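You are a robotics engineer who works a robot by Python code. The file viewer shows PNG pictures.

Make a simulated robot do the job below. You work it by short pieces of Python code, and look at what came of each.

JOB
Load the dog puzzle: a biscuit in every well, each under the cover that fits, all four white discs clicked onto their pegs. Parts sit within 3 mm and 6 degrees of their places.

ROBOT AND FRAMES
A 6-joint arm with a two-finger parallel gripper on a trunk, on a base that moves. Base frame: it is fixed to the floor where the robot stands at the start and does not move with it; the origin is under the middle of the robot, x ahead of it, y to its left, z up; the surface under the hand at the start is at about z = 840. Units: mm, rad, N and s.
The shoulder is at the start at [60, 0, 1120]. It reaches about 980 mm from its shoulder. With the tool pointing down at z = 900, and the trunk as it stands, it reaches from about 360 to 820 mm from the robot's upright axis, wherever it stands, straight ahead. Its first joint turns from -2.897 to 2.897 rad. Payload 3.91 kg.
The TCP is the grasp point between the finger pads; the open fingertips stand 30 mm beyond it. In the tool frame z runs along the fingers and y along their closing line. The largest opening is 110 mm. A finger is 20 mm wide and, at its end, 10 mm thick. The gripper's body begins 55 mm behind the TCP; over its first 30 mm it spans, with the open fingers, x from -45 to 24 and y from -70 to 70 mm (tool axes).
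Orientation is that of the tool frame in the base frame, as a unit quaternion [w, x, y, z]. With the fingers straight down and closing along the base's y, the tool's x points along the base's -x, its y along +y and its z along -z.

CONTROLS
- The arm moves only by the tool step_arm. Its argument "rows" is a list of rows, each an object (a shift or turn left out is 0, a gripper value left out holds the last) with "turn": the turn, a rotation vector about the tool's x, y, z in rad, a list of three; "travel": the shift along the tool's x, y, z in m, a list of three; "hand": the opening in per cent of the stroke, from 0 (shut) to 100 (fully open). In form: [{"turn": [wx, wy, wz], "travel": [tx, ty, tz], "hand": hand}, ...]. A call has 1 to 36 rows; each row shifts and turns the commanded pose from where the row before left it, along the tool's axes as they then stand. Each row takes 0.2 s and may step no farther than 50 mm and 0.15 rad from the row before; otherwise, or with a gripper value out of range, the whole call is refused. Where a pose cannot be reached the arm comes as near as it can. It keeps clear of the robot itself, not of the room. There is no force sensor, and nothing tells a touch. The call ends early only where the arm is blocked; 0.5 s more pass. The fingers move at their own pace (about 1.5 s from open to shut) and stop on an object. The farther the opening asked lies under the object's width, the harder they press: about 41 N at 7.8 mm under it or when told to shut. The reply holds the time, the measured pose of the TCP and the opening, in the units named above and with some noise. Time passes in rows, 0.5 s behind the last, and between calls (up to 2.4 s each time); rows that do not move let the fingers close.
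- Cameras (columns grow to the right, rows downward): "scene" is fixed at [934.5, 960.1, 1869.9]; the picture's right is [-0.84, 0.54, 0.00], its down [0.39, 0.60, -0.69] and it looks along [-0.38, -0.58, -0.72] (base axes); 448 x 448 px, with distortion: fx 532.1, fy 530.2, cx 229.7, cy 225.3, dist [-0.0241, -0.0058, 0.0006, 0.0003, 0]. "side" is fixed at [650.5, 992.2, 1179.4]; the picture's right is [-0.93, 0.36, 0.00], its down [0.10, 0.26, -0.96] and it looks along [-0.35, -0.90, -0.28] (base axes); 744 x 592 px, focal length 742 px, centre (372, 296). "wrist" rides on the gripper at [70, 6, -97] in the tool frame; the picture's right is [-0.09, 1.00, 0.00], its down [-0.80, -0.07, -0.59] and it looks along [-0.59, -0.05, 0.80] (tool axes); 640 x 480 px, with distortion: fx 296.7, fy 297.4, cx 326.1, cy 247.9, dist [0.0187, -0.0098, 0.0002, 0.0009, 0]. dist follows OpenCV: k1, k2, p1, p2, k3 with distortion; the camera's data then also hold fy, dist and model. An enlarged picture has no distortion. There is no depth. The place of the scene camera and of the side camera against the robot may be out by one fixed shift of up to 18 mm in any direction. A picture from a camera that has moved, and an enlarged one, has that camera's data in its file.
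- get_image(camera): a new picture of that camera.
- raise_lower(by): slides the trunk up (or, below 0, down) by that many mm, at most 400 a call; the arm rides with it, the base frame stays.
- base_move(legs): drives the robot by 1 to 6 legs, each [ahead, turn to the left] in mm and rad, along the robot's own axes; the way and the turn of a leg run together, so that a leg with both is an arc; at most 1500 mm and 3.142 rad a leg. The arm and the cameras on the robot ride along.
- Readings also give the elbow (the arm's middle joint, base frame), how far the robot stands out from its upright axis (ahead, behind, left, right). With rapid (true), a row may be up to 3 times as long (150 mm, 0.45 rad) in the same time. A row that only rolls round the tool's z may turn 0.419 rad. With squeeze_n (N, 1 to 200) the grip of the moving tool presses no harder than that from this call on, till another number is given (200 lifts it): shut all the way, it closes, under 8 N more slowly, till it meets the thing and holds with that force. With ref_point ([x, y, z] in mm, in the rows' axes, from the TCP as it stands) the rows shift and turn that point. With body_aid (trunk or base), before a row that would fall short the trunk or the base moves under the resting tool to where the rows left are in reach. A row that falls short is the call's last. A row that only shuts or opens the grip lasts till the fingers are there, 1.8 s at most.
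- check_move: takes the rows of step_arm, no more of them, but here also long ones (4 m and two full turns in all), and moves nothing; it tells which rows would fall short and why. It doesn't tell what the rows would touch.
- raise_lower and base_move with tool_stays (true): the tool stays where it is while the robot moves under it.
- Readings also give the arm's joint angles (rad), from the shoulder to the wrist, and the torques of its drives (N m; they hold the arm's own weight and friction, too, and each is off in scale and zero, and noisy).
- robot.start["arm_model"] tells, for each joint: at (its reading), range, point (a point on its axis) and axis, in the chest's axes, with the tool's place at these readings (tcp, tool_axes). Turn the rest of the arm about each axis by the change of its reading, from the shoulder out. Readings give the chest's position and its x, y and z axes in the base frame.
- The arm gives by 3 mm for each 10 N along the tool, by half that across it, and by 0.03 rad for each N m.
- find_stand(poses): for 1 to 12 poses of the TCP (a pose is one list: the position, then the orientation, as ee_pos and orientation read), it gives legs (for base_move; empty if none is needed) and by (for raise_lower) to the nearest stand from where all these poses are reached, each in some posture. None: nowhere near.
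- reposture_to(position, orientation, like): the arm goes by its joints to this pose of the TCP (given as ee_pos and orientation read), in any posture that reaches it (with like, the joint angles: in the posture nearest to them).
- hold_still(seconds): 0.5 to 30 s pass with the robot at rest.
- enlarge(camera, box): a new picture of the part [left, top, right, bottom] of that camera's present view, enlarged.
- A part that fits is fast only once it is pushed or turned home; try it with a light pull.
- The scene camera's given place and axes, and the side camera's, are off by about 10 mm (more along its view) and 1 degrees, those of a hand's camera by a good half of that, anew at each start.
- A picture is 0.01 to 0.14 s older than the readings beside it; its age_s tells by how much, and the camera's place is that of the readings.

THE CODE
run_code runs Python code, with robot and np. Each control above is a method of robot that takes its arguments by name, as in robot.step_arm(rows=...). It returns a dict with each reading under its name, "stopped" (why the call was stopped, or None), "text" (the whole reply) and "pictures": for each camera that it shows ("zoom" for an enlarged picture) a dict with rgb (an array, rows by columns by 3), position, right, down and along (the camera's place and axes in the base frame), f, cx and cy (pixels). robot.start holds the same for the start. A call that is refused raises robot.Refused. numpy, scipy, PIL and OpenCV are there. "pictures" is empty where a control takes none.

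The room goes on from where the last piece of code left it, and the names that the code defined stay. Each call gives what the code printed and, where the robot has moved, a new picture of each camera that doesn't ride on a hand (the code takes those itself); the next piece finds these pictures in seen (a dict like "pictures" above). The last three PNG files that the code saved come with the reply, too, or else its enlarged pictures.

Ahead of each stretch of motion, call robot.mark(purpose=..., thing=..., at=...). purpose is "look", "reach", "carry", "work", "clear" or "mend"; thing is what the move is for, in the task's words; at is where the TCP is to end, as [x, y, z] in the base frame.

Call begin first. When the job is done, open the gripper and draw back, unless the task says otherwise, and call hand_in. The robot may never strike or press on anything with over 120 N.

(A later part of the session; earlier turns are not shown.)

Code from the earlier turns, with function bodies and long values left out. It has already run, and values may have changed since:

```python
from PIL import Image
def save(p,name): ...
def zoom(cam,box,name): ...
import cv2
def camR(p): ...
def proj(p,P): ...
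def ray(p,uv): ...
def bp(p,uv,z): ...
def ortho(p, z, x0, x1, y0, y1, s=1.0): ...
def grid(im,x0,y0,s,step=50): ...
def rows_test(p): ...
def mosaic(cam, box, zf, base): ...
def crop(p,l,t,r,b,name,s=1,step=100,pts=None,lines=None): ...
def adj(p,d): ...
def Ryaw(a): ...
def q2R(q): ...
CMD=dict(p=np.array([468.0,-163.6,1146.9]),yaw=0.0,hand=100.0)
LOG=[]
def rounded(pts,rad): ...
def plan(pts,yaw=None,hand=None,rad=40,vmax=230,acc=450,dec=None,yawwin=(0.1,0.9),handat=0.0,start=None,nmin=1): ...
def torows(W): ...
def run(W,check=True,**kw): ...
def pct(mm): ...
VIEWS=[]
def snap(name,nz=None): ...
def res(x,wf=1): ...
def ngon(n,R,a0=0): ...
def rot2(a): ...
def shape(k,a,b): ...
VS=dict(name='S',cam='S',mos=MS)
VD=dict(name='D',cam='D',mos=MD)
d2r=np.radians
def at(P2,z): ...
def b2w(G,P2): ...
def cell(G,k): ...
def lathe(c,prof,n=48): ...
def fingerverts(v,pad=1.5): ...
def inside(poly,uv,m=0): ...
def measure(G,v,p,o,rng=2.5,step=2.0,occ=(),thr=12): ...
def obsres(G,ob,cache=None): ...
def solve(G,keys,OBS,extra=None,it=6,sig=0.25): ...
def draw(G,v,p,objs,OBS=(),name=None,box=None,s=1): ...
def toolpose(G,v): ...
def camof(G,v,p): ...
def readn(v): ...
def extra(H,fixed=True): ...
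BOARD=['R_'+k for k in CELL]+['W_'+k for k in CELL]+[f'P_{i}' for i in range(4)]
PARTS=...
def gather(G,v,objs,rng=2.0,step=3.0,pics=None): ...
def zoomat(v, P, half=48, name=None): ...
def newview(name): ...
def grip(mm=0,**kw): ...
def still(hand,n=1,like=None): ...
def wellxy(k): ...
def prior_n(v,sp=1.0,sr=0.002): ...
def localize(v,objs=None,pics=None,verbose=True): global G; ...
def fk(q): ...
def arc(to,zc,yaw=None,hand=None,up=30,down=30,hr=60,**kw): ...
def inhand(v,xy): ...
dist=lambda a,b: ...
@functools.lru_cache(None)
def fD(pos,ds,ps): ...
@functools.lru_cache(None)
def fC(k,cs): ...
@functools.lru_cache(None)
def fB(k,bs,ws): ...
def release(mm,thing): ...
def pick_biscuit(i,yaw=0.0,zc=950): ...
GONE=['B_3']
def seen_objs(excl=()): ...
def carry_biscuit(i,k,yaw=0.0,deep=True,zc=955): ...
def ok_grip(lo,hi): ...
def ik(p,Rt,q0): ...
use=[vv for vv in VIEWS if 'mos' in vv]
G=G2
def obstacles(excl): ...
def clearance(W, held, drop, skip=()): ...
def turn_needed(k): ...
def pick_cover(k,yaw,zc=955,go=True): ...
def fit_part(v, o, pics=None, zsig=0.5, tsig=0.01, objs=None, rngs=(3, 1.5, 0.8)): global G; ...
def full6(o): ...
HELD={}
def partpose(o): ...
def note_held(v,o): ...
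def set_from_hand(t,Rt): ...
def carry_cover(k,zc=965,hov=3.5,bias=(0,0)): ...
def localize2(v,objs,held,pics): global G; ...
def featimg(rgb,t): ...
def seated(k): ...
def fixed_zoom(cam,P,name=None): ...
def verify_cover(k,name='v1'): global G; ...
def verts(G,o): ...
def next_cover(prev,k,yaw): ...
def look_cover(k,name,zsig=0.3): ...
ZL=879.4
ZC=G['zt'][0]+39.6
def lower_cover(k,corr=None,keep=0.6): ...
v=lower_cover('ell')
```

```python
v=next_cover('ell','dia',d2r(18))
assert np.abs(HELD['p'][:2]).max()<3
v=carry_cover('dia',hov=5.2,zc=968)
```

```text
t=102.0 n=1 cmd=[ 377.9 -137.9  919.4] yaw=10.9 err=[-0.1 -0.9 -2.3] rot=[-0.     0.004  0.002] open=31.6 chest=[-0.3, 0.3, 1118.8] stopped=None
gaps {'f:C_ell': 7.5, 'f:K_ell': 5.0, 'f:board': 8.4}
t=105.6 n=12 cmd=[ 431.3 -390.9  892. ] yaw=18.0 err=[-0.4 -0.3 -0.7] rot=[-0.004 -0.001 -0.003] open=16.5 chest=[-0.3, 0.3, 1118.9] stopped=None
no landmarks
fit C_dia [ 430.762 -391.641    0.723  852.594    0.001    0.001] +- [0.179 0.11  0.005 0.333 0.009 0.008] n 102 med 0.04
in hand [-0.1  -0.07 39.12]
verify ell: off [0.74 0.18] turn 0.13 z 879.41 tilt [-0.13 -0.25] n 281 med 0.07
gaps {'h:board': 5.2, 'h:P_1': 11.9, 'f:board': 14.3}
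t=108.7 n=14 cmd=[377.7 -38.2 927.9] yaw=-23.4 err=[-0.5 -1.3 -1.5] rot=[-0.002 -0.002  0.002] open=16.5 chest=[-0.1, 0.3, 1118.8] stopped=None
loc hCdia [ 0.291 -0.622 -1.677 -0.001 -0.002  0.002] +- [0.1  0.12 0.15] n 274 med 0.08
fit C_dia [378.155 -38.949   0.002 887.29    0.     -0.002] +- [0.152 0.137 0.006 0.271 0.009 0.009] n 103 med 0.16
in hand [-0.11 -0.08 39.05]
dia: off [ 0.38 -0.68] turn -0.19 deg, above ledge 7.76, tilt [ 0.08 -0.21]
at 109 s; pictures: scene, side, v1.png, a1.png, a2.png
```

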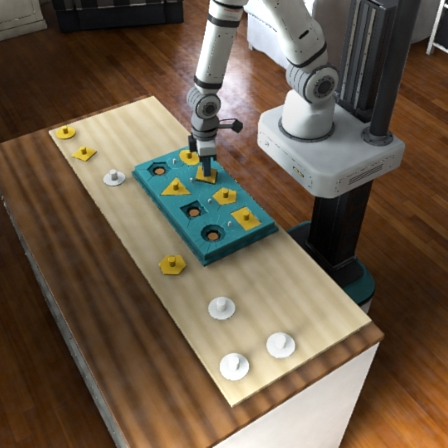

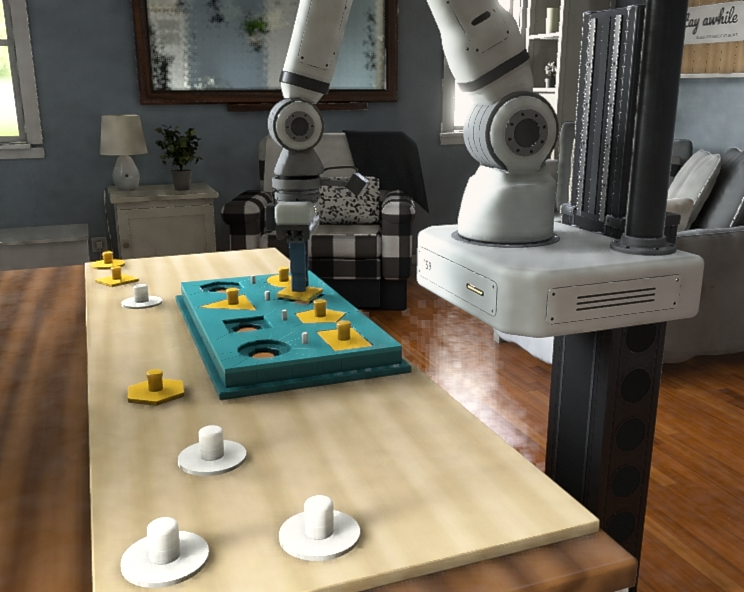

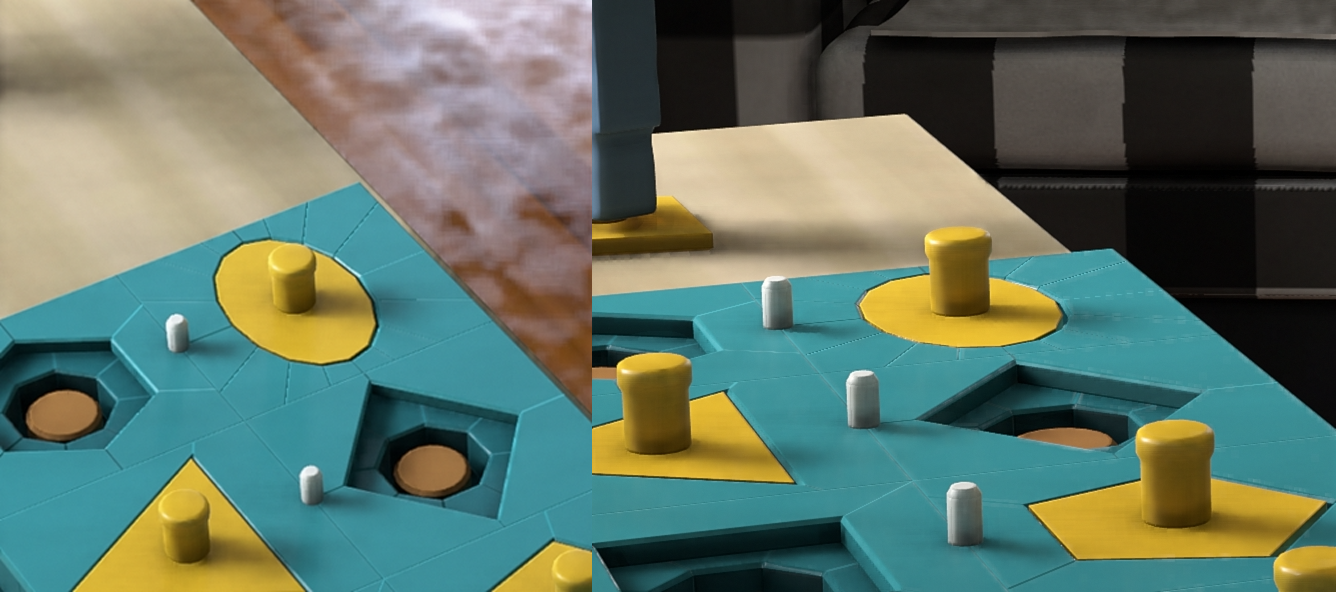

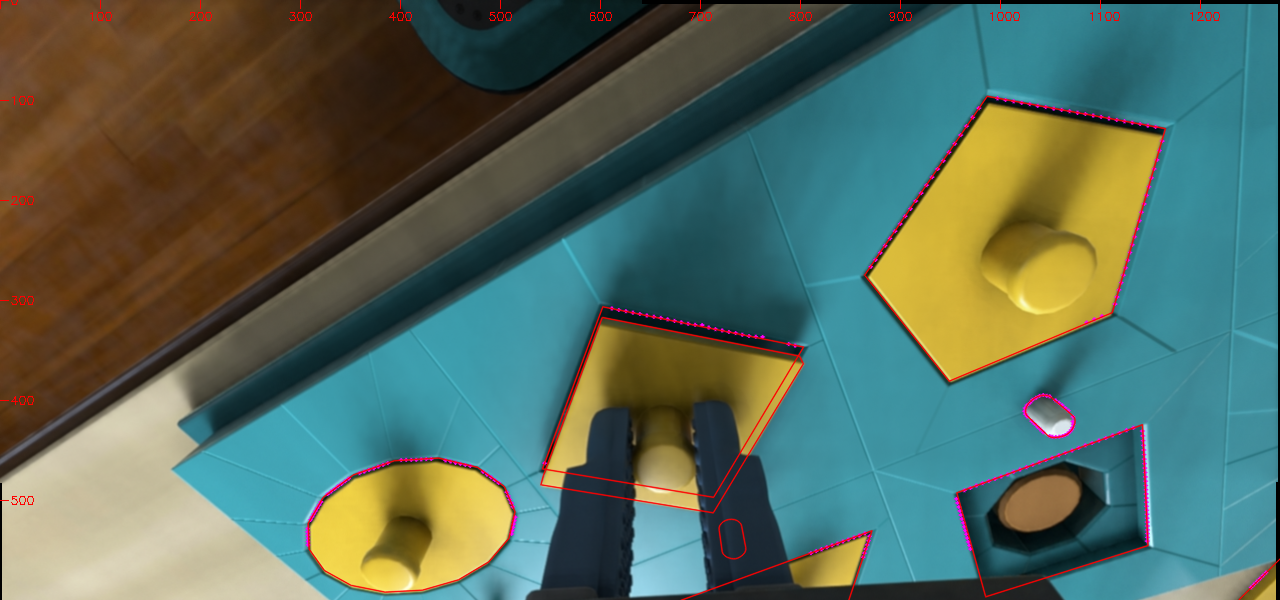

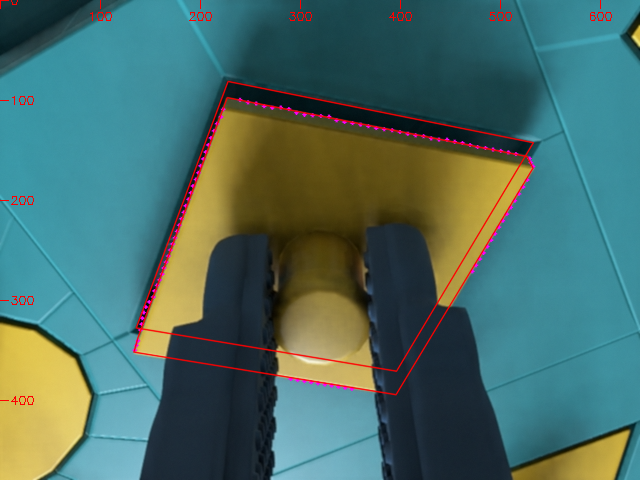

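```python
v=lower_cover('dia')
```

```text
corr [-0.58  0.47] down 8.7
t=109.8 n=4 cmd=[377.1 -37.7 919.2] yaw=-23.6 err=[-0.  -0.8 -0.6] rot=[ 0.001 -0.006  0.001] open=16.5 chest=[-0.0, 0.4, 1118.8] stopped=None
loc sCdia33 [-0.087 -0.736 -0.41  -0.001 -0.005  0.004] +- [0.1  0.14 0.14] n 234 med 0.09
dia: off [-0.48 -0.31] above ledge 0.30; torques [0.3, -13.66, 0.14, -2.56, 0.08, 0.17, 0.13] [1.16, -11.96, 0.15, -0.82, 0.02, 0.66, 0.06]
at 110 s; pictures: scene, side, s1.png
```

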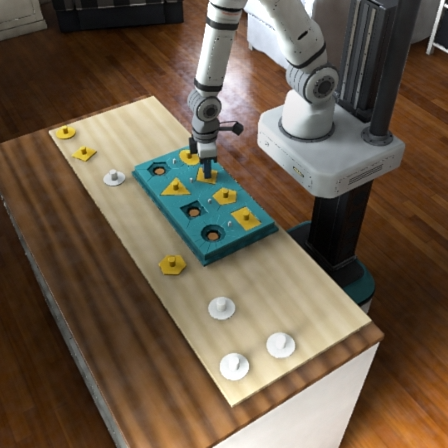

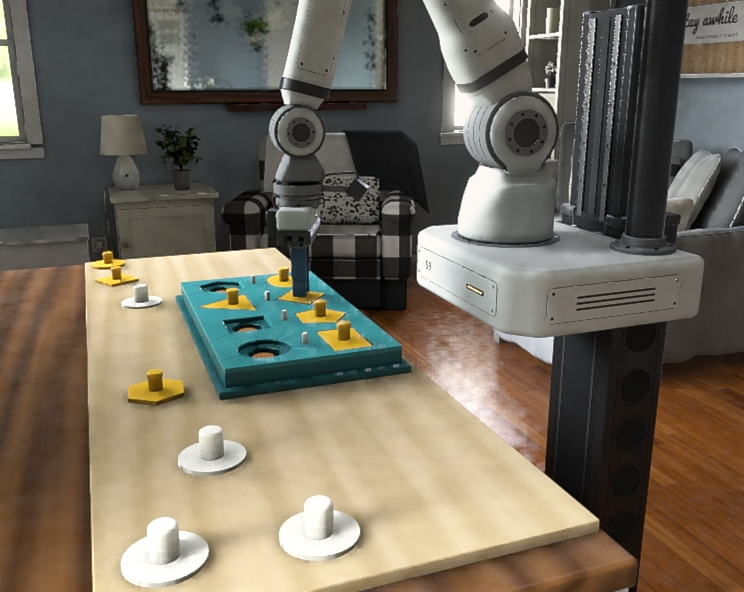

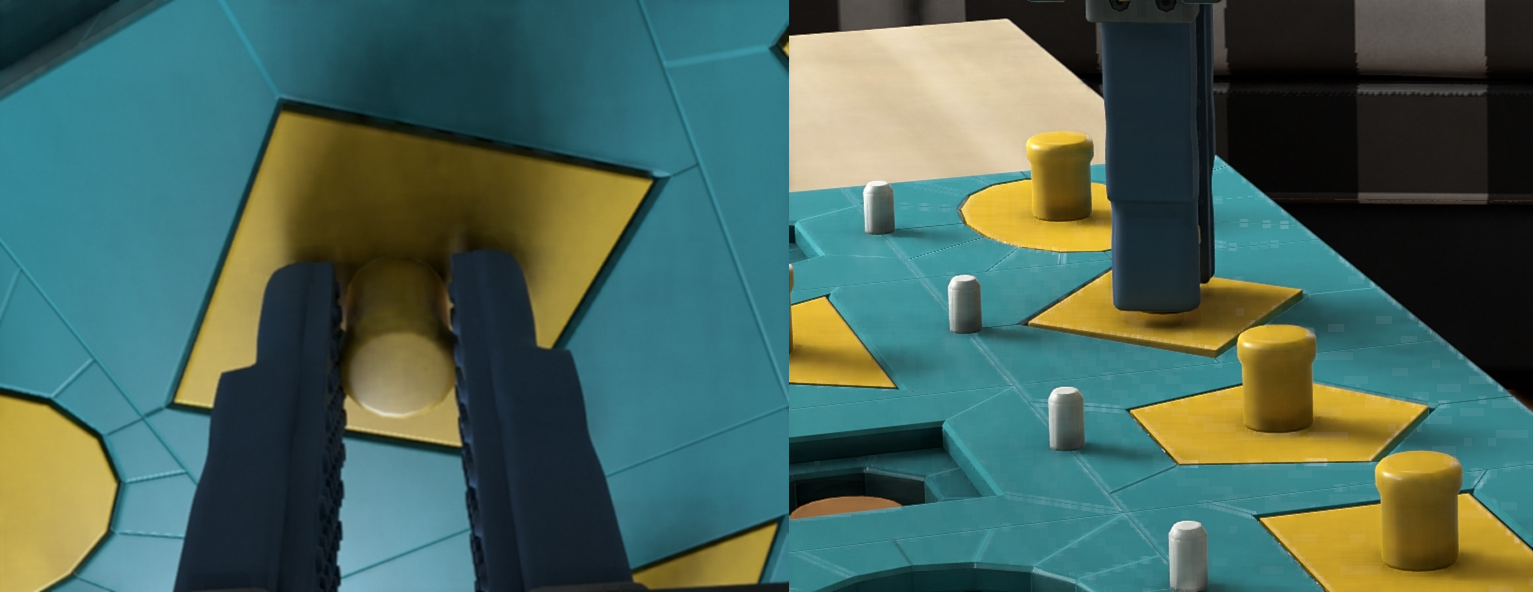

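```python
o='C_dia'; keep=G[o].copy()
ps=fixed_zoom('scene',np.r_[wellxy('dia'),888]); pd=fixed_zoom('side',np.r_[wellxy('dia'),888]); z=v['zooms'][0]
fv=fingerverts(v)
_verts3=verts
def verts(G,o):
    if o[0]=='F': return fv[int(o[2:])]
    return _verts3(G,o)
for rng in (2,1):
    OB=[ob for vv,p in ((VS,ps),(VD,pd),(v,z)) if (ob:=measure(G,vv,p,'T_dia',rng,1.5,occ=['K_dia','F_0','F_1','F_2','K_pent']))]
    G,a,b,sd=solve(G,[o],OB,lambda H:H[o][4:]/0.05,it=3)
print(G[o],G[o][:2]-wellxy('dia'),np.degrees(G[o][4:]),sd,verts(G,'C_dia')[:4].round(1),keep)
draw(G,VD,pd,['T_dia'],OB,name='a1',box=(200,220,560,400),s=3); draw(G,VS,ps,['T_dia'],OB,name='a2',s=2);
```

```text
[376.764 -38.247   0.004 880.342  -0.001   0.015] [-1.01  0.01] [-0.065  0.883] {'C_dia': array([0.085, 0.113, 0.004, 0.096, 0.004, 0.003])} [[411.9 -38.1 879.8]
 [376.6   4.6 880.3]
 [341.6 -38.4 880.9]
 [376.9 -81.1 880.4]] [377.295 -38.571   0.003 879.697   0.002  -0.006]
at 110 s; pictures: a1.png, a2.png
```

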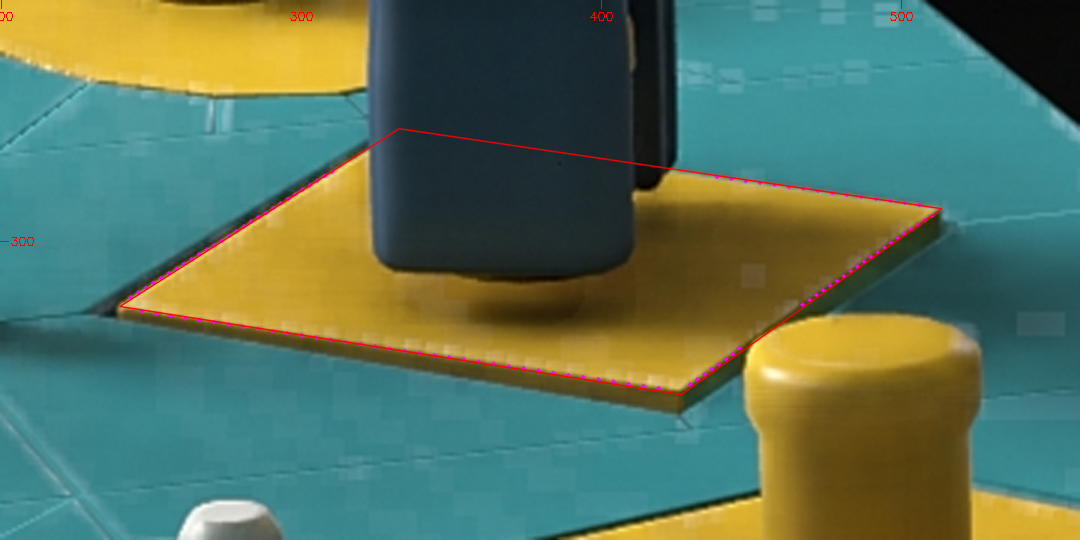

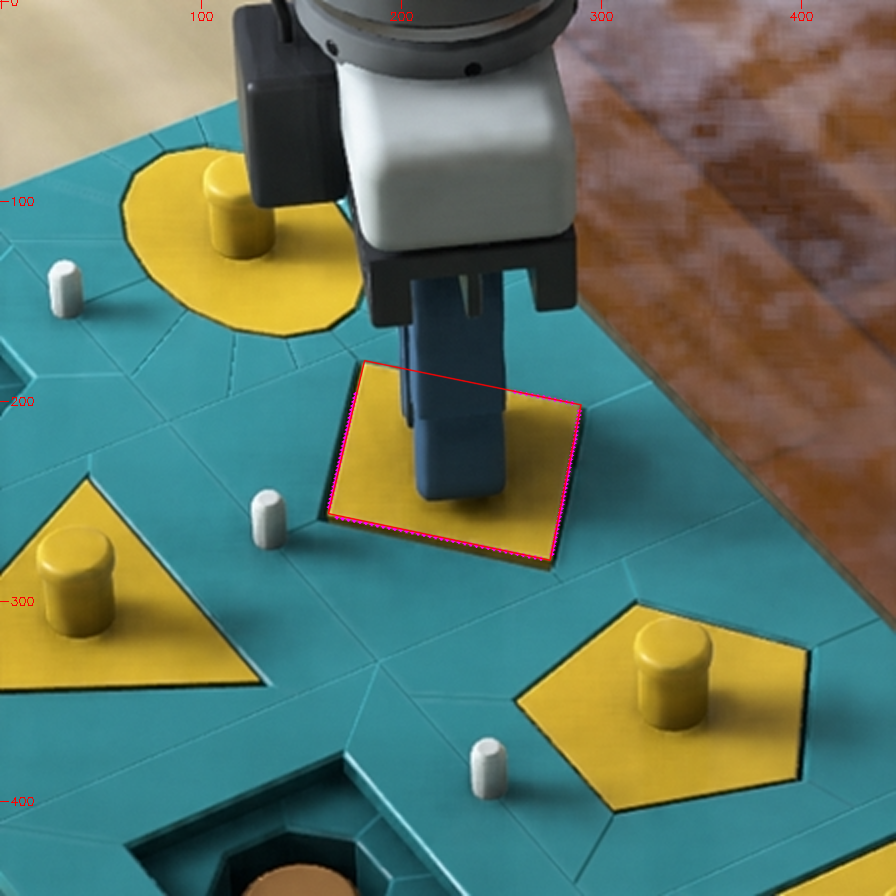

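```python
v=next_cover('dia','sq',d2r(8))
assert np.abs(HELD['p'][:2]).max()<3
v=carry_cover('sq',hov=5.2,zc=968)
```

```text
t=110.6 n=1 cmd=[377.1 -37.7 919.2] yaw=-23.6 err=[ 0.1 -0.9 -1. ] rot=[0.005 0.003 0.003] open=31.5 chest=[-0.3, 0.3, 1118.8] stopped=None
gaps {'f:C_dia': 7.1, 'f:K_dia': 6.4, 'f:board': 7.9}
t=115.3 n=16 cmd=[ 624.9 -358.8  892. ] yaw=8.0 err=[-0.2 -1.   0.7] rot=[ 0.004 -0.002 -0.004] open=16.4 chest=[-0.1, 0.2, 1118.8] stopped=None
loc gCsq [ 0.579 -0.573  0.259  0.004 -0.001 -0.004] +- [0.12 0.18 0.12] n 155 med 0.11
fit C_sq [ 625.616 -359.19     0.509  852.672   -0.001   -0.001] +- [0.182 0.118 0.006 0.348 0.009 0.008] n 97 med 0.09
in hand [-0.13  0.02 39.57]
verify dia: off [-0.54  0.25] turn -0.05 z 879.51 tilt [-0.3   0.05] n 282 med 0.08
gaps {'h:board': 5.2, 'f:board': 14.8}
t=118.6 n=15 cmd=[477.7  61.9 928.3] yaw=-21.1 err=[ 0.6 -0.1 -0. ] rot=[ 0.001  0.006 -0.002] open=16.4 chest=[-0.2, 0.4, 1118.8] stopped=None
loc hCsq [ 0.289 -0.518 -1.198  0.001  0.006 -0.   ] +- [0.06 0.08 0.07] n 616 med 0.13
fit C_sq [477.758  61.322   0.008 887.724  -0.003  -0.001] +- [0.16  0.115 0.006 0.274 0.009 0.008] n 97 med 0.09
in hand [-0.1  -0.01 39.52]
sq: off [ 0.03 -0.51] turn -0.29 deg, above ledge 8.22, tilt [-0.19  0.28]
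at 119 s; pictures: scene, side, v1.png, a1.png, a2.png
```

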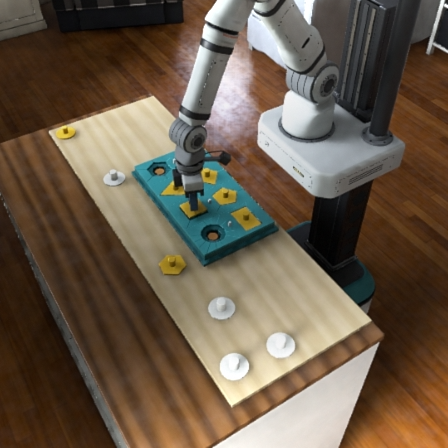

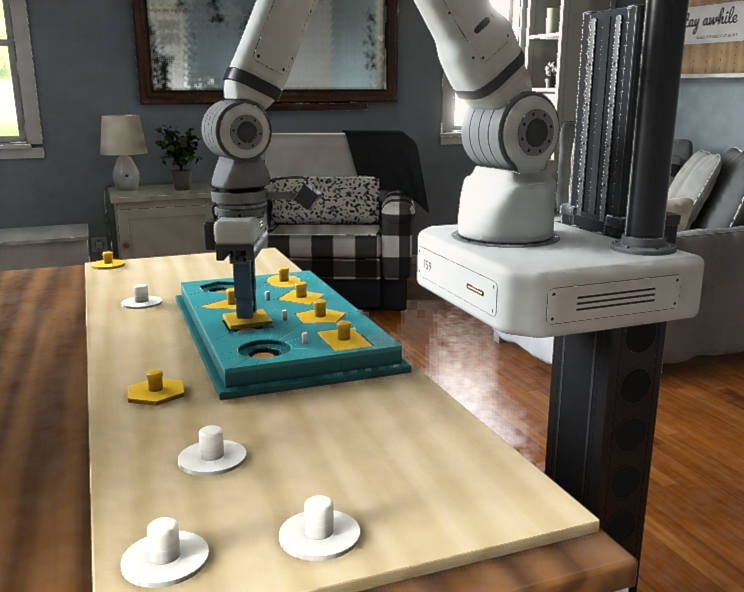

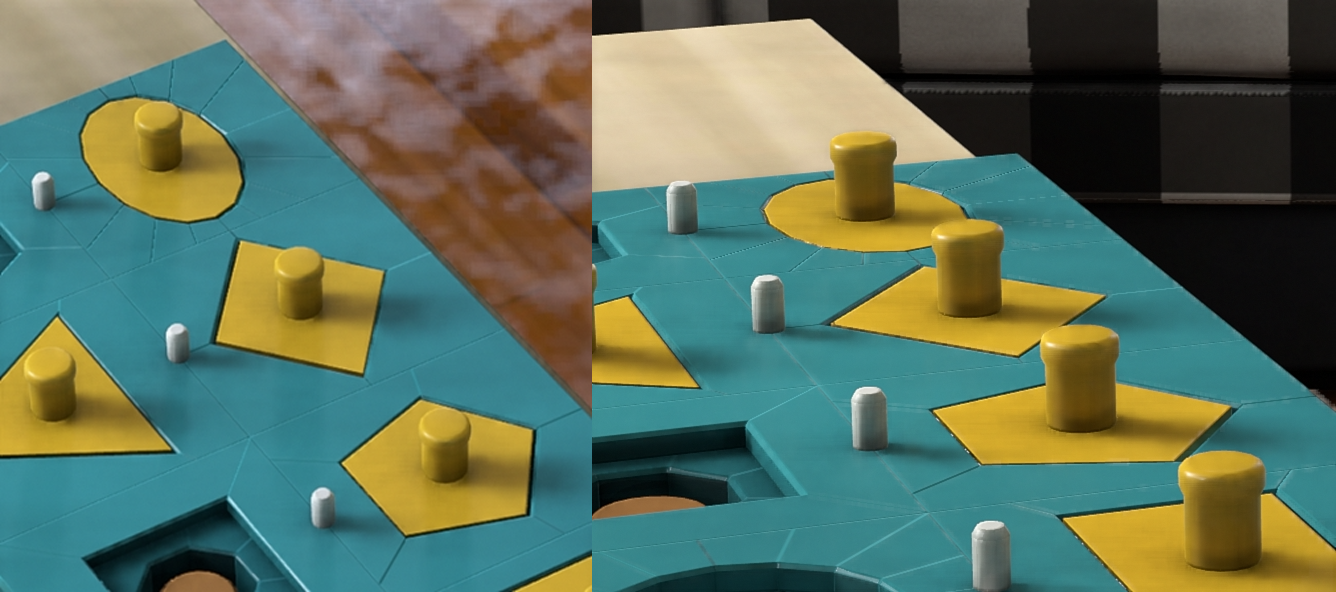

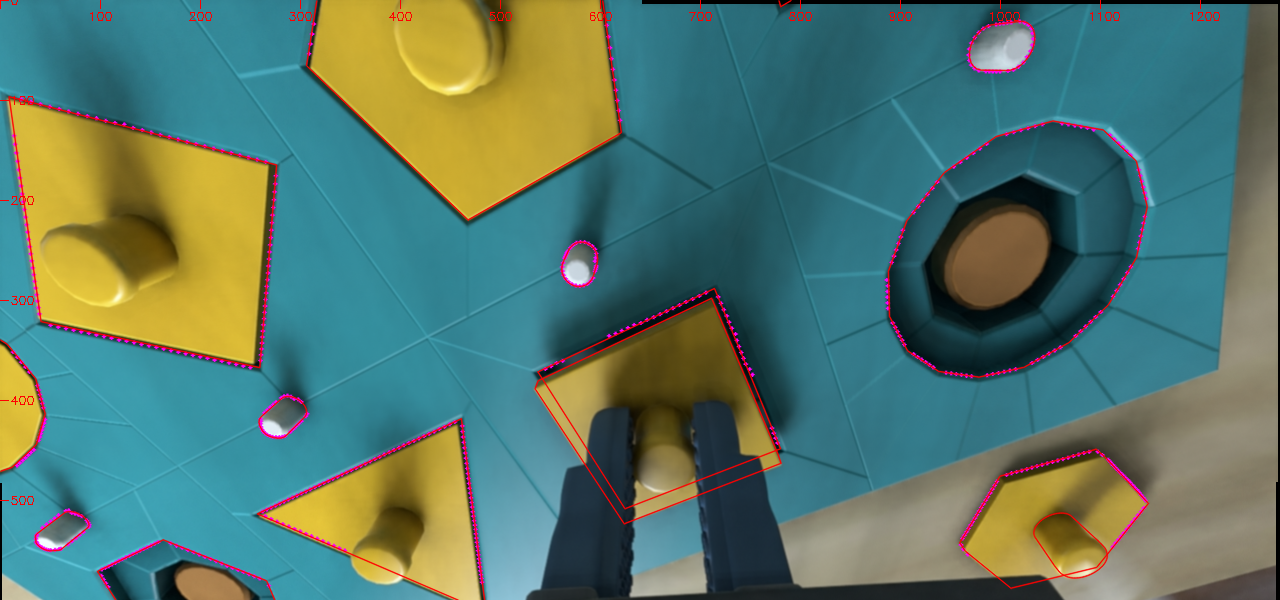

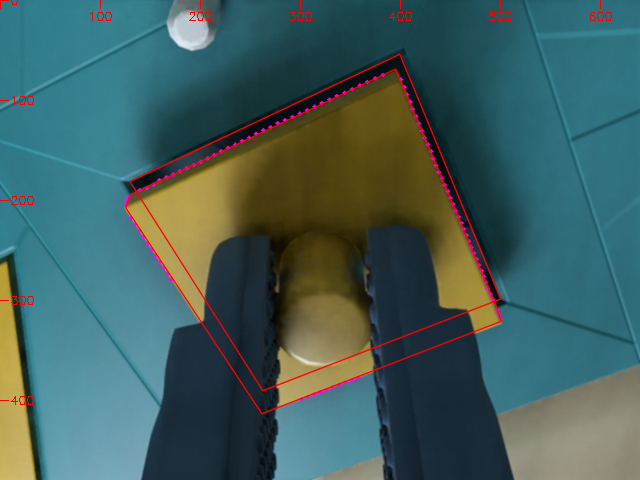

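```python
v=lower_cover('sq')
```

```text
corr [-0.24  0.34] down 9.0
t=119.7 n=4 cmd=[477.4  62.2 919.3] yaw=-21.4 err=[ 1.2  0.4 -2.3] rot=[-0.001  0.004 -0.003] open=16.4 chest=[-0.4, 0.4, 1118.9] stopped=None
loc sCsq36 [ 0.559  0.199 -1.005 -0.     0.005 -0.004] +- [0.06 0.08 0.08] n 513 med 0.11
sq: off [0.09 0.52] above ledge -0.59; torques [1.01, -17.16, 0.24, -3.9, 0.21, 0.18, 0.07] [0.27, -16.14, 0.21, -3.74, 0.14, 0.19, 0.09]
at 120 s; pictures: scene, side, s1.png
```

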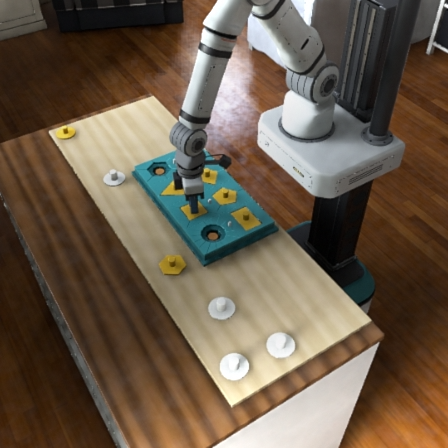

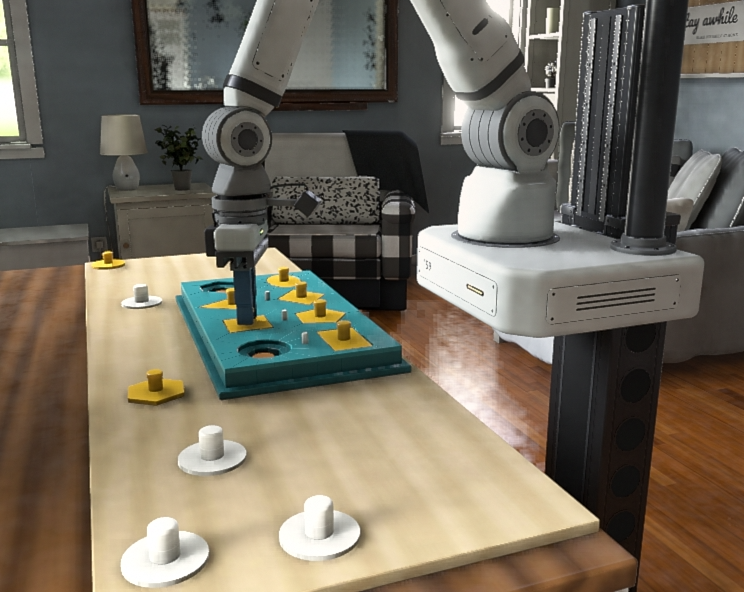

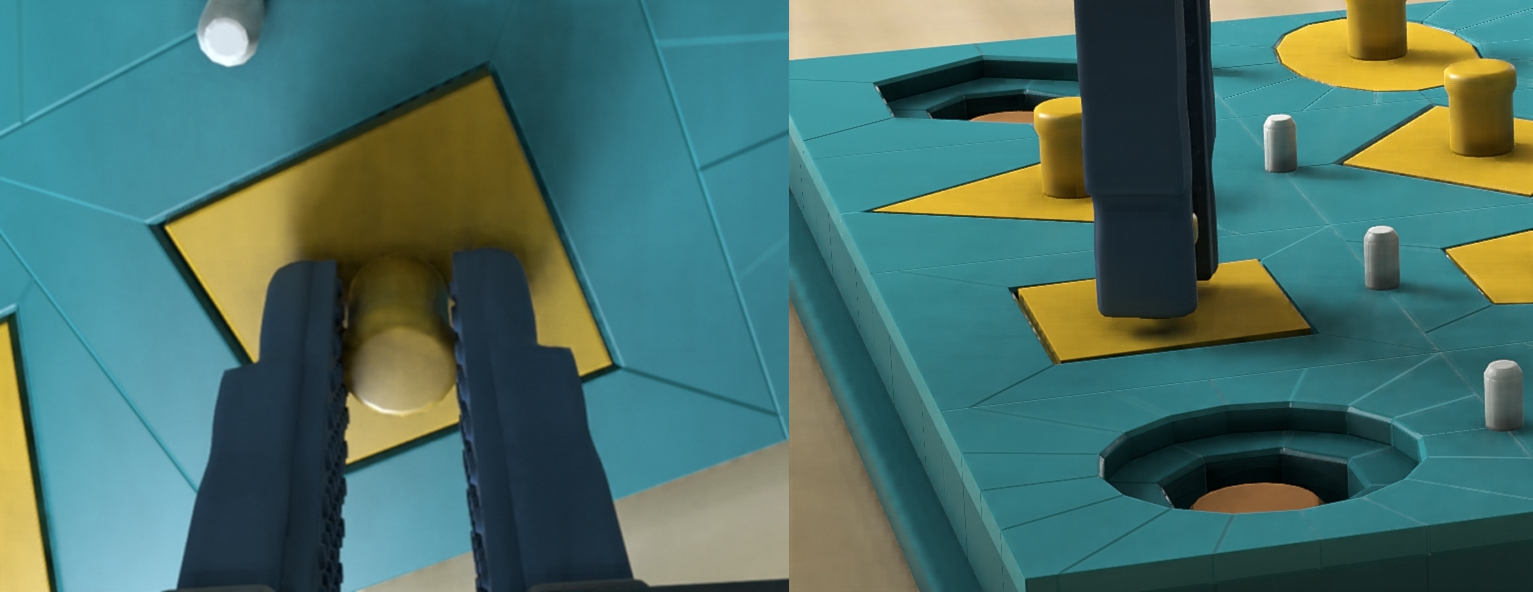

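```python
v=next_cover('sq','hex',d2r(-8))
assert np.abs(HELD['p'][:2]).max()<3
v=carry_cover('hex',hov=5.2,zc=968)
```

```text
t=120.2 n=1 cmd=[477.4  62.2 919.3] yaw=-21.4 err=[ 1.2  0.4 -2.6] rot=[-0.001  0.004 -0.003] open=31.3 chest=[-0.2, 0.3, 1118.8] stopped=None
gaps {'f:C_sq': 7.4, 'f:K_sq': 4.6, 'f:board': 8.3}
t=123.5 n=10 cmd=[605.9 176.4 892. ] yaw=-8.0 err=[ 0.2 -0.4 -1.5] rot=[-0.004  0.    -0.   ] open=16.4 chest=[-0.2, 0.3, 1118.9] stopped=None
loc gChex [ 0.242 -0.213 -0.482 -0.003  0.    -0.001] +- [0.18 0.25 0.29] n 40 med 0.06
fit C_hex [606.319 175.927  -0.08  852.529   0.001   0.001] +- [0.174 0.118 0.009 0.333 0.009 0.008] n 89 med 0.05
in hand [-0.24 -0.13 38.97]
verify sq: off [0.13 0.7 ] turn 0.34 z 879.48 tilt [-0.23  0.15] n 212 med 0.06
gaps {'f:board': 14.2, 'h:board': 5.2}
t=126.5 n=13 cmd=[ 477.7 -138.1  927.7] yaw=-3.4 err=[-0.6  1.  -1.2] rot=[-0.002 -0.002 -0.001] open=16.4 chest=[-0.2, 0.3, 1118.9] stopped=None
loc hChex [-0.38   0.962 -1.747 -0.002 -0.001 -0.002] +- [0.13 0.13 0.25] n 280 med 0.24
fit C_hex [ 477.462 -137.702    0.002  887.042    0.002   -0.004] +- [0.164 0.125 0.009 0.272 0.01  0.008] n 89 med 0.13
in hand [-0.22 -0.24 38.96]
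hex: off [-0.38  0.77] turn -0.00 deg, above ledge 7.63, tilt [ 0.07 -0.07]
at 127 s; pictures: scene, side, v1.png, a1.png, a2.png
```

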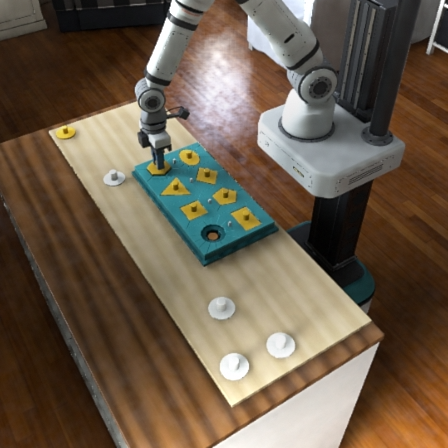

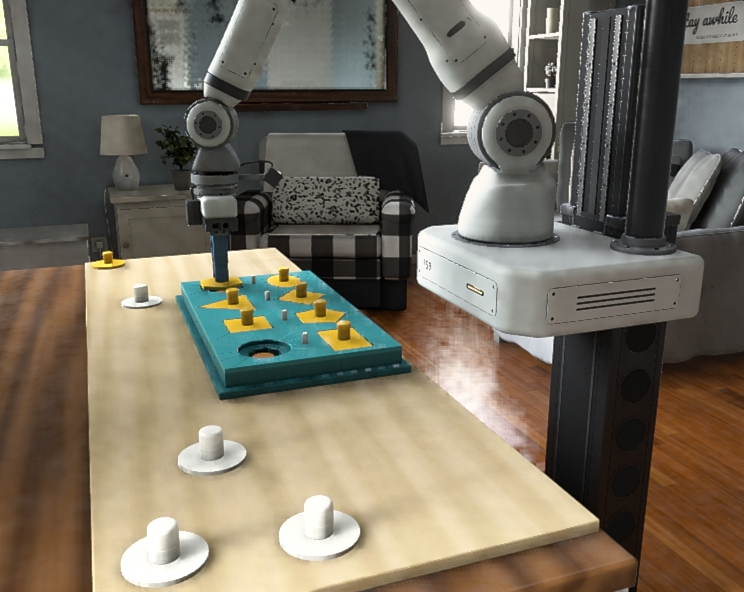

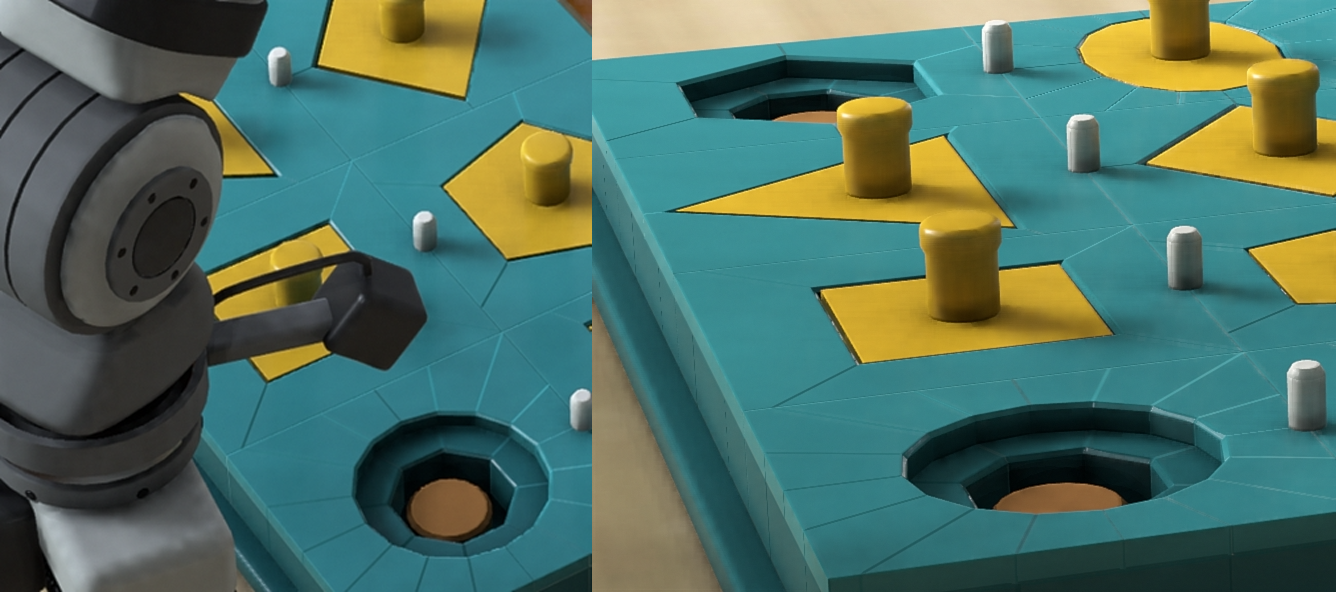

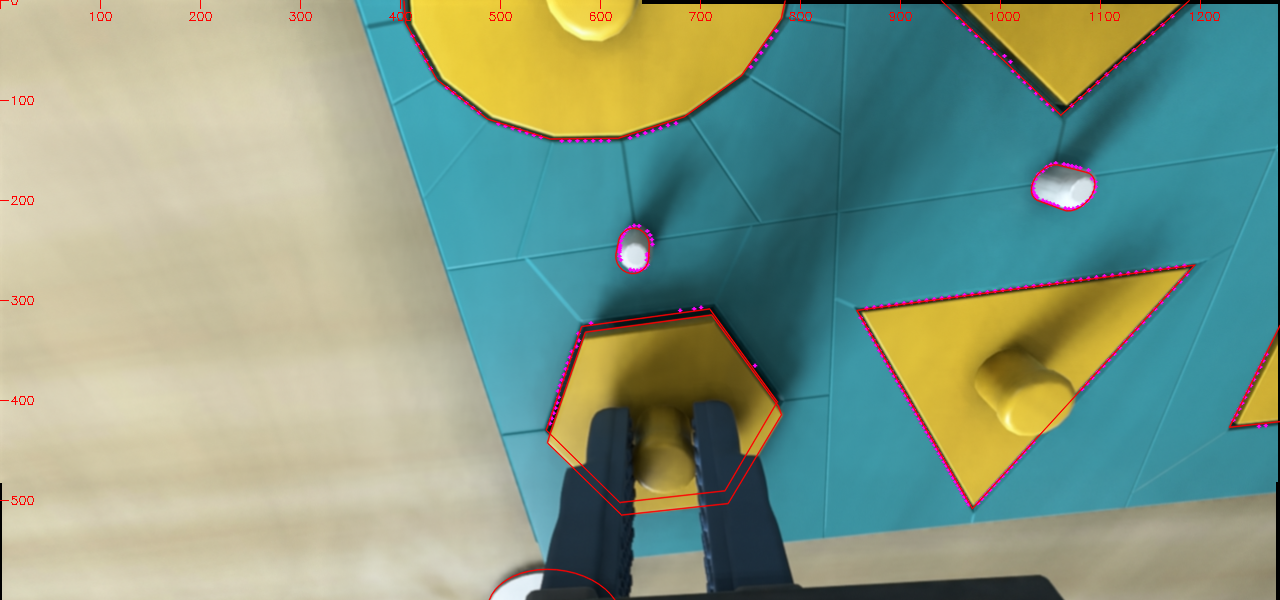

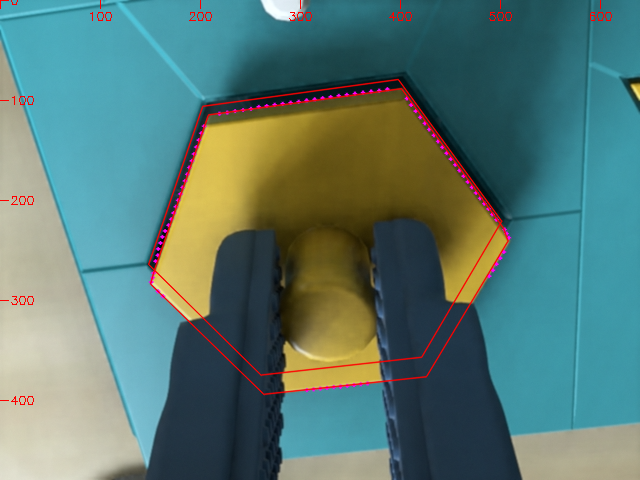

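```python
_f2=featimg
def featimg(rgb,t):
    a=rgb.astype(np.float32); R,Gc,B=a[...,0],a[...,1],a[...,2]
    if t=='P': return (R-Gc)/(R+Gc+30)*500
    if t=='E': return np.log(B+15)*60+(Gc-R)*1.0
    return _f2(rgb,t)
_verts4=verts
def verts(G,o):
    if o[0]=='E':
        a,b,c,d,z=G['edge']; return at(b2w(G,np.array([[a,c],[-b,c],[-b,-d],[a,-d]])),z)
    return _verts4(G,o)
G['edge']=np.array([105.,105,200,200,885.])
for vv in [VS,VD]+VIEWS:
    for p in [vv.get('mos'),vv.get('full')]+vv.get('zooms',[]):
        if p: p.pop('_fP',None)
early=[u for u in use if u['name']!='gB7']
for rng in (2,1):
    OB=[ob for vv in early for ob in gather(G,vv,['E_']+[f'P_{i}' for i in range(4)],rng,2.0)]
    G,a,b,sd=solve(G,['edge','peg','pegoff'],OB,None,it=3)
print(G['edge'],G['peg'],G['pegoff'],np.median(np.abs(a)))
for ob in OB:
    if ob['o']=='E_':
        r_=obsres(G,ob); print(ob['v']['name'],[(int(i),int(j),int(m.sum()),round(float(np.median(r_[m])),2)) for i,j in set(zip(ob['I'],ob['J'])) if (m:=(ob['I']==i)&(ob['J']==j)).any()])
n0=G['n_'+v['name']].copy()
def resid_report(OB):
    print({ob['o']:(len(ob['I']),round(float(np.median(obsres(G,ob))),2),round(float(np.median(np.abs(obsres(G,ob)))),2)) for ob in OB})
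OB=localize2(v,['E_']+[f'P_{i}' for i in range(4)],'C_hex',[v['mos']]); resid_report(OB); print(n0)
draw(G,v,v['mos'],['E_','R_hex','P_0','P_1','R_tri'],OB,name='a1',box=(330,0,1280,600),s=1.6);
```

```text
[105.982 106.012 200.184 200.114 884.668] [ 4.093 12.619  0.   ] [0.015 0.017 1.314] 0.06863287400253996
start [(1, 0, 10, 0.24), (3, 2, 87, -0.02), (0, 3, 200, 0.02)]
mid1 [(1, 0, 96, -0.06), (3, 2, 93, 0.12), (0, 3, 135, -0.04), (2, 1, 61, -0.12)]
pB3 [(1, 0, 46, 0.02), (2, 1, 99, 0.08)]
pB7 [(1, 0, 34, 0.02), (2, 1, 142, 0.08)]
pB4 [(1, 0, 61, -0.07)]
pB6 [(1, 0, 34, 0.19)]
pB5 [(3, 2, 50, -0.02), (2, 1, 141, 0.02)]
pB1 [(3, 2, 57, -0.02), (0, 3, 15, -0.05)]
pB2 [(3, 2, 63, -0.17), (0, 3, 12, 0.06)]
pB0 [(3, 2, 41, 0.24), (2, 1, 92, -0.5)]
loc hChex [-0.056  0.367 -1.268 -0.001 -0.001 -0.   ] +- [0.15 0.12 0.19] n 222 med 0.05
{'E_': (154, -0.02, 0.04), 'P_0': (34, 0.03, 0.15), 'P_1': (34, 0.01, 0.06)}
[-0.38   0.962 -1.747 -0.002 -0.001 -0.002]
at 127 s; pictures: a1.png
```

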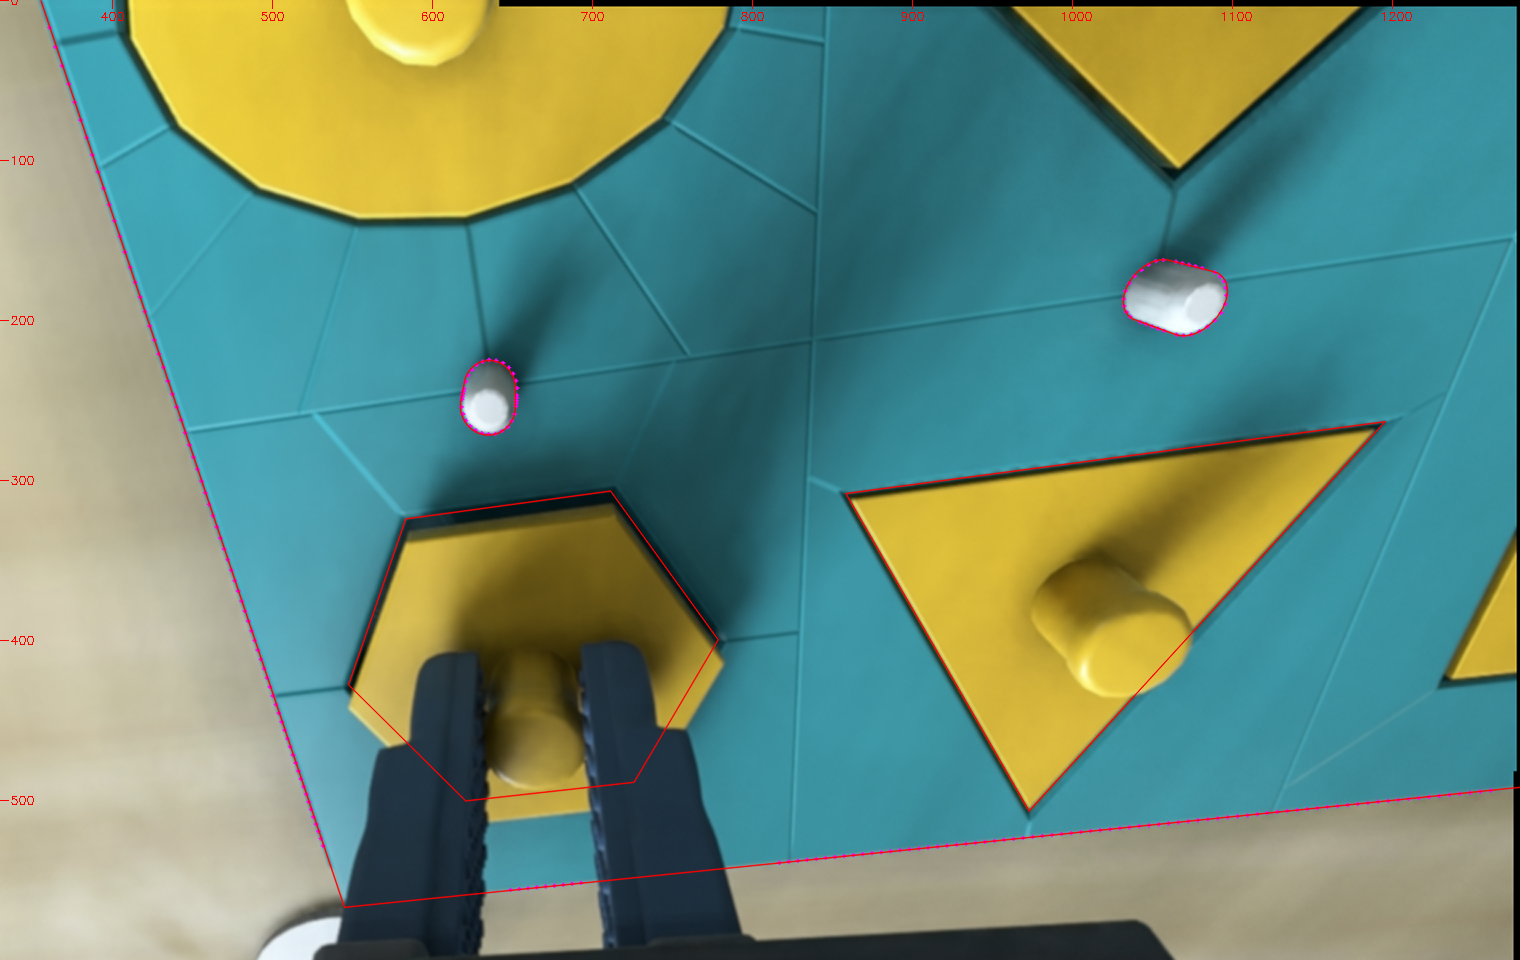

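```python
def seen_objs(excl=()):
    return ['E_']+[o for o in BOARD+PARTS if o not in GONE and o not in excl and o[0]!='W' and not(o[0]=='R' and ('C'+o[1:] in GONE or 'C'+o[1:] in excl))]
set_from_hand(*toolpose(G,v)); print(G['C_hex'][:2]-wellxy('hex'),np.degrees(turn_needed('hex')),G['C_hex'][3])
v=lower_cover('hex')
```

```text
[-0.028  0.216] -0.08503692970552519 887.5042342615791
corr [-0.31 -0.03] down 8.9
t=127.8 n=4 cmd=[ 477.3 -138.2  918.8] yaw=-3.4 err=[ 0.5 -0.6 -0.3] rot=[-0.002 -0.002  0.   ] open=16.4 chest=[-0.3, 0.3, 1118.8] stopped=None
loc sChex39 [ 0.633  0.237  0.107 -0.001 -0.001  0.001] +- [0.15 0.12 0.19] n 208 med 0.03
hex: off [0.34 0.05] above ledge 0.57; torques [0.94, -16.57, 0.22, -4.49, 0.23, 0.17, 0.06] [0.5, -16.83, 0.19, -4.1, 0.16, 0.16, 0.1]
at 128 s; pictures: scene, side, s1.png
```

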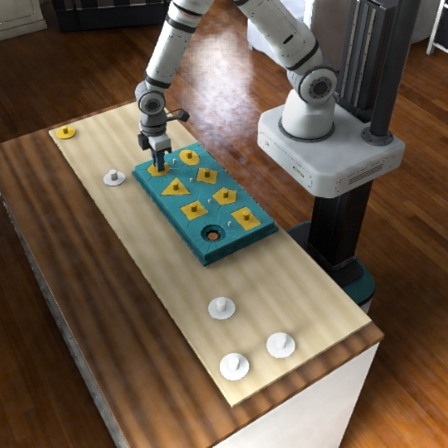

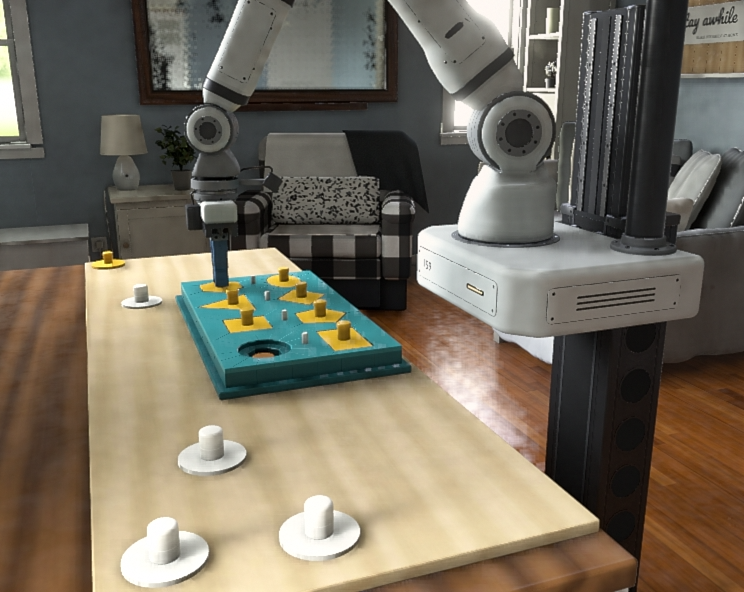

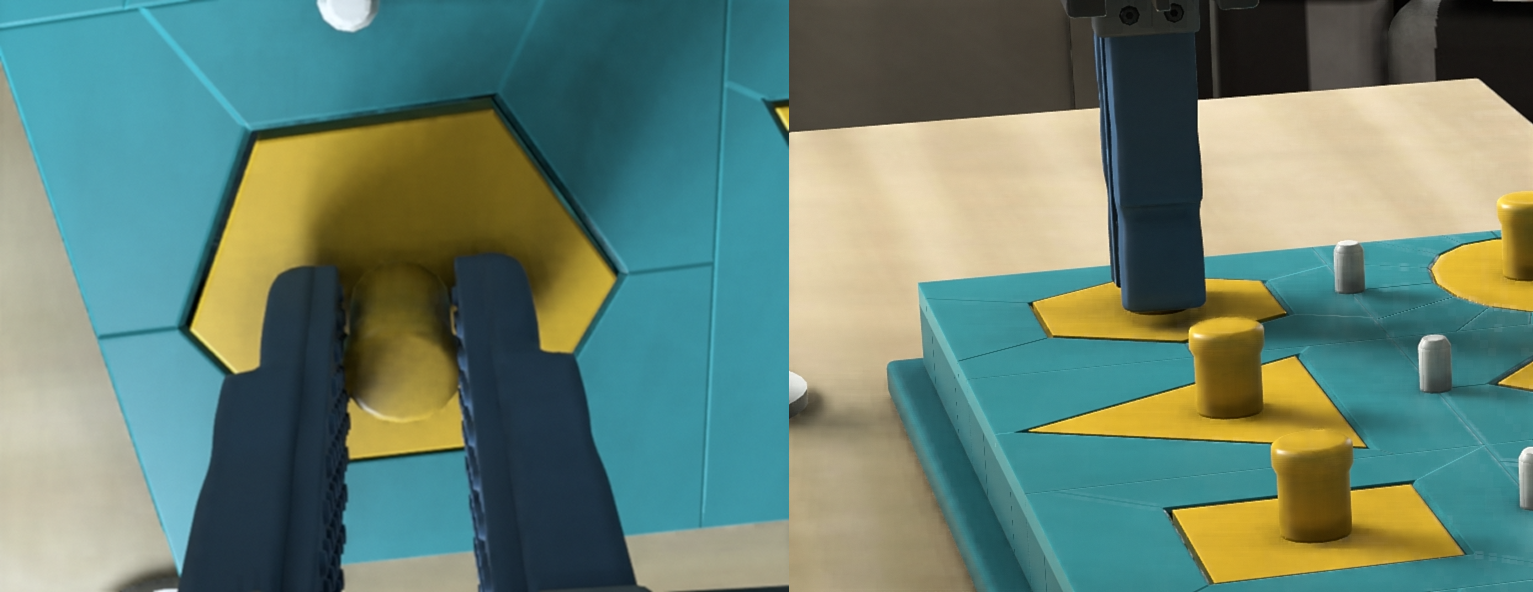

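```python
c=G['C_circ']; W=arc(np.r_[c[:2],ZC],963,yaw=d2r(-3.4),up=26,down=36); t=robot.check_move(rows=torows(W))['text']; print(t); assert 'every row' in t
v=next_cover('hex','circ',d2r(-3.4))
z=v['zooms'][0]; c0=G['C_circ'].copy()
for th in np.arange(-10,12,5.):
    H=dict(G); H['C_circ']=c0+[0,0,d2r(th),0,0,0]; ob=measure(H,v,z,'C_circ',1.5,1.0)
    H,a,b,sd=solve(H,['C_circ'],[ob],lambda H:np.r_[(H['C_circ'][3]-c0[3])/.4,H['C_circ'][4:]/.01],it=5); print(th,np.degrees(H['C_circ'][2]).round(1),np.mean(np.abs(a)).round(3))
```

```text
every row is in reach
t=128.5 n=1 cmd=[ 477.3 -138.2  918.8] yaw=-3.4 err=[ 0.7 -0.6 -0.7] rot=[-0.002 -0.002  0.   ] open=31.4 chest=[-0.2, 0.3, 1118.8] stopped=None
gaps {'f:C_hex': 6.9, 'f:K_hex': 5.2, 'f:board': 7.7}
t=132.8 n=15 cmd=[ 635.2 -490.5  892. ] yaw=-3.4 err=[ 1.6 -1.1  0. ] rot=[ 0.002 -0.002 -0.001] open=16.3 chest=[-0.2, 0.3, 1118.9] stopped=None
no landmarks
fit C_circ [ 635.532 -491.234    0.168  852.723    0.      -0.003] +- [0.181 0.127 0.031 0.346 0.01  0.008] n 86 med 0.11
in hand [ 0.91 -0.06 39.86]
verify hex: off [0.54 0.28] turn -0.12 z 879.43 tilt [-0.21  0.09] n 275 med 0.07
-10.0 0.9 0.287
-5.0 7.1 0.168
0.0 9.6 0.115
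5.0 12.0 0.192
10.0 19.3 0.295
at 133 s; pictures: scene, side, a3.png, v1.png
```

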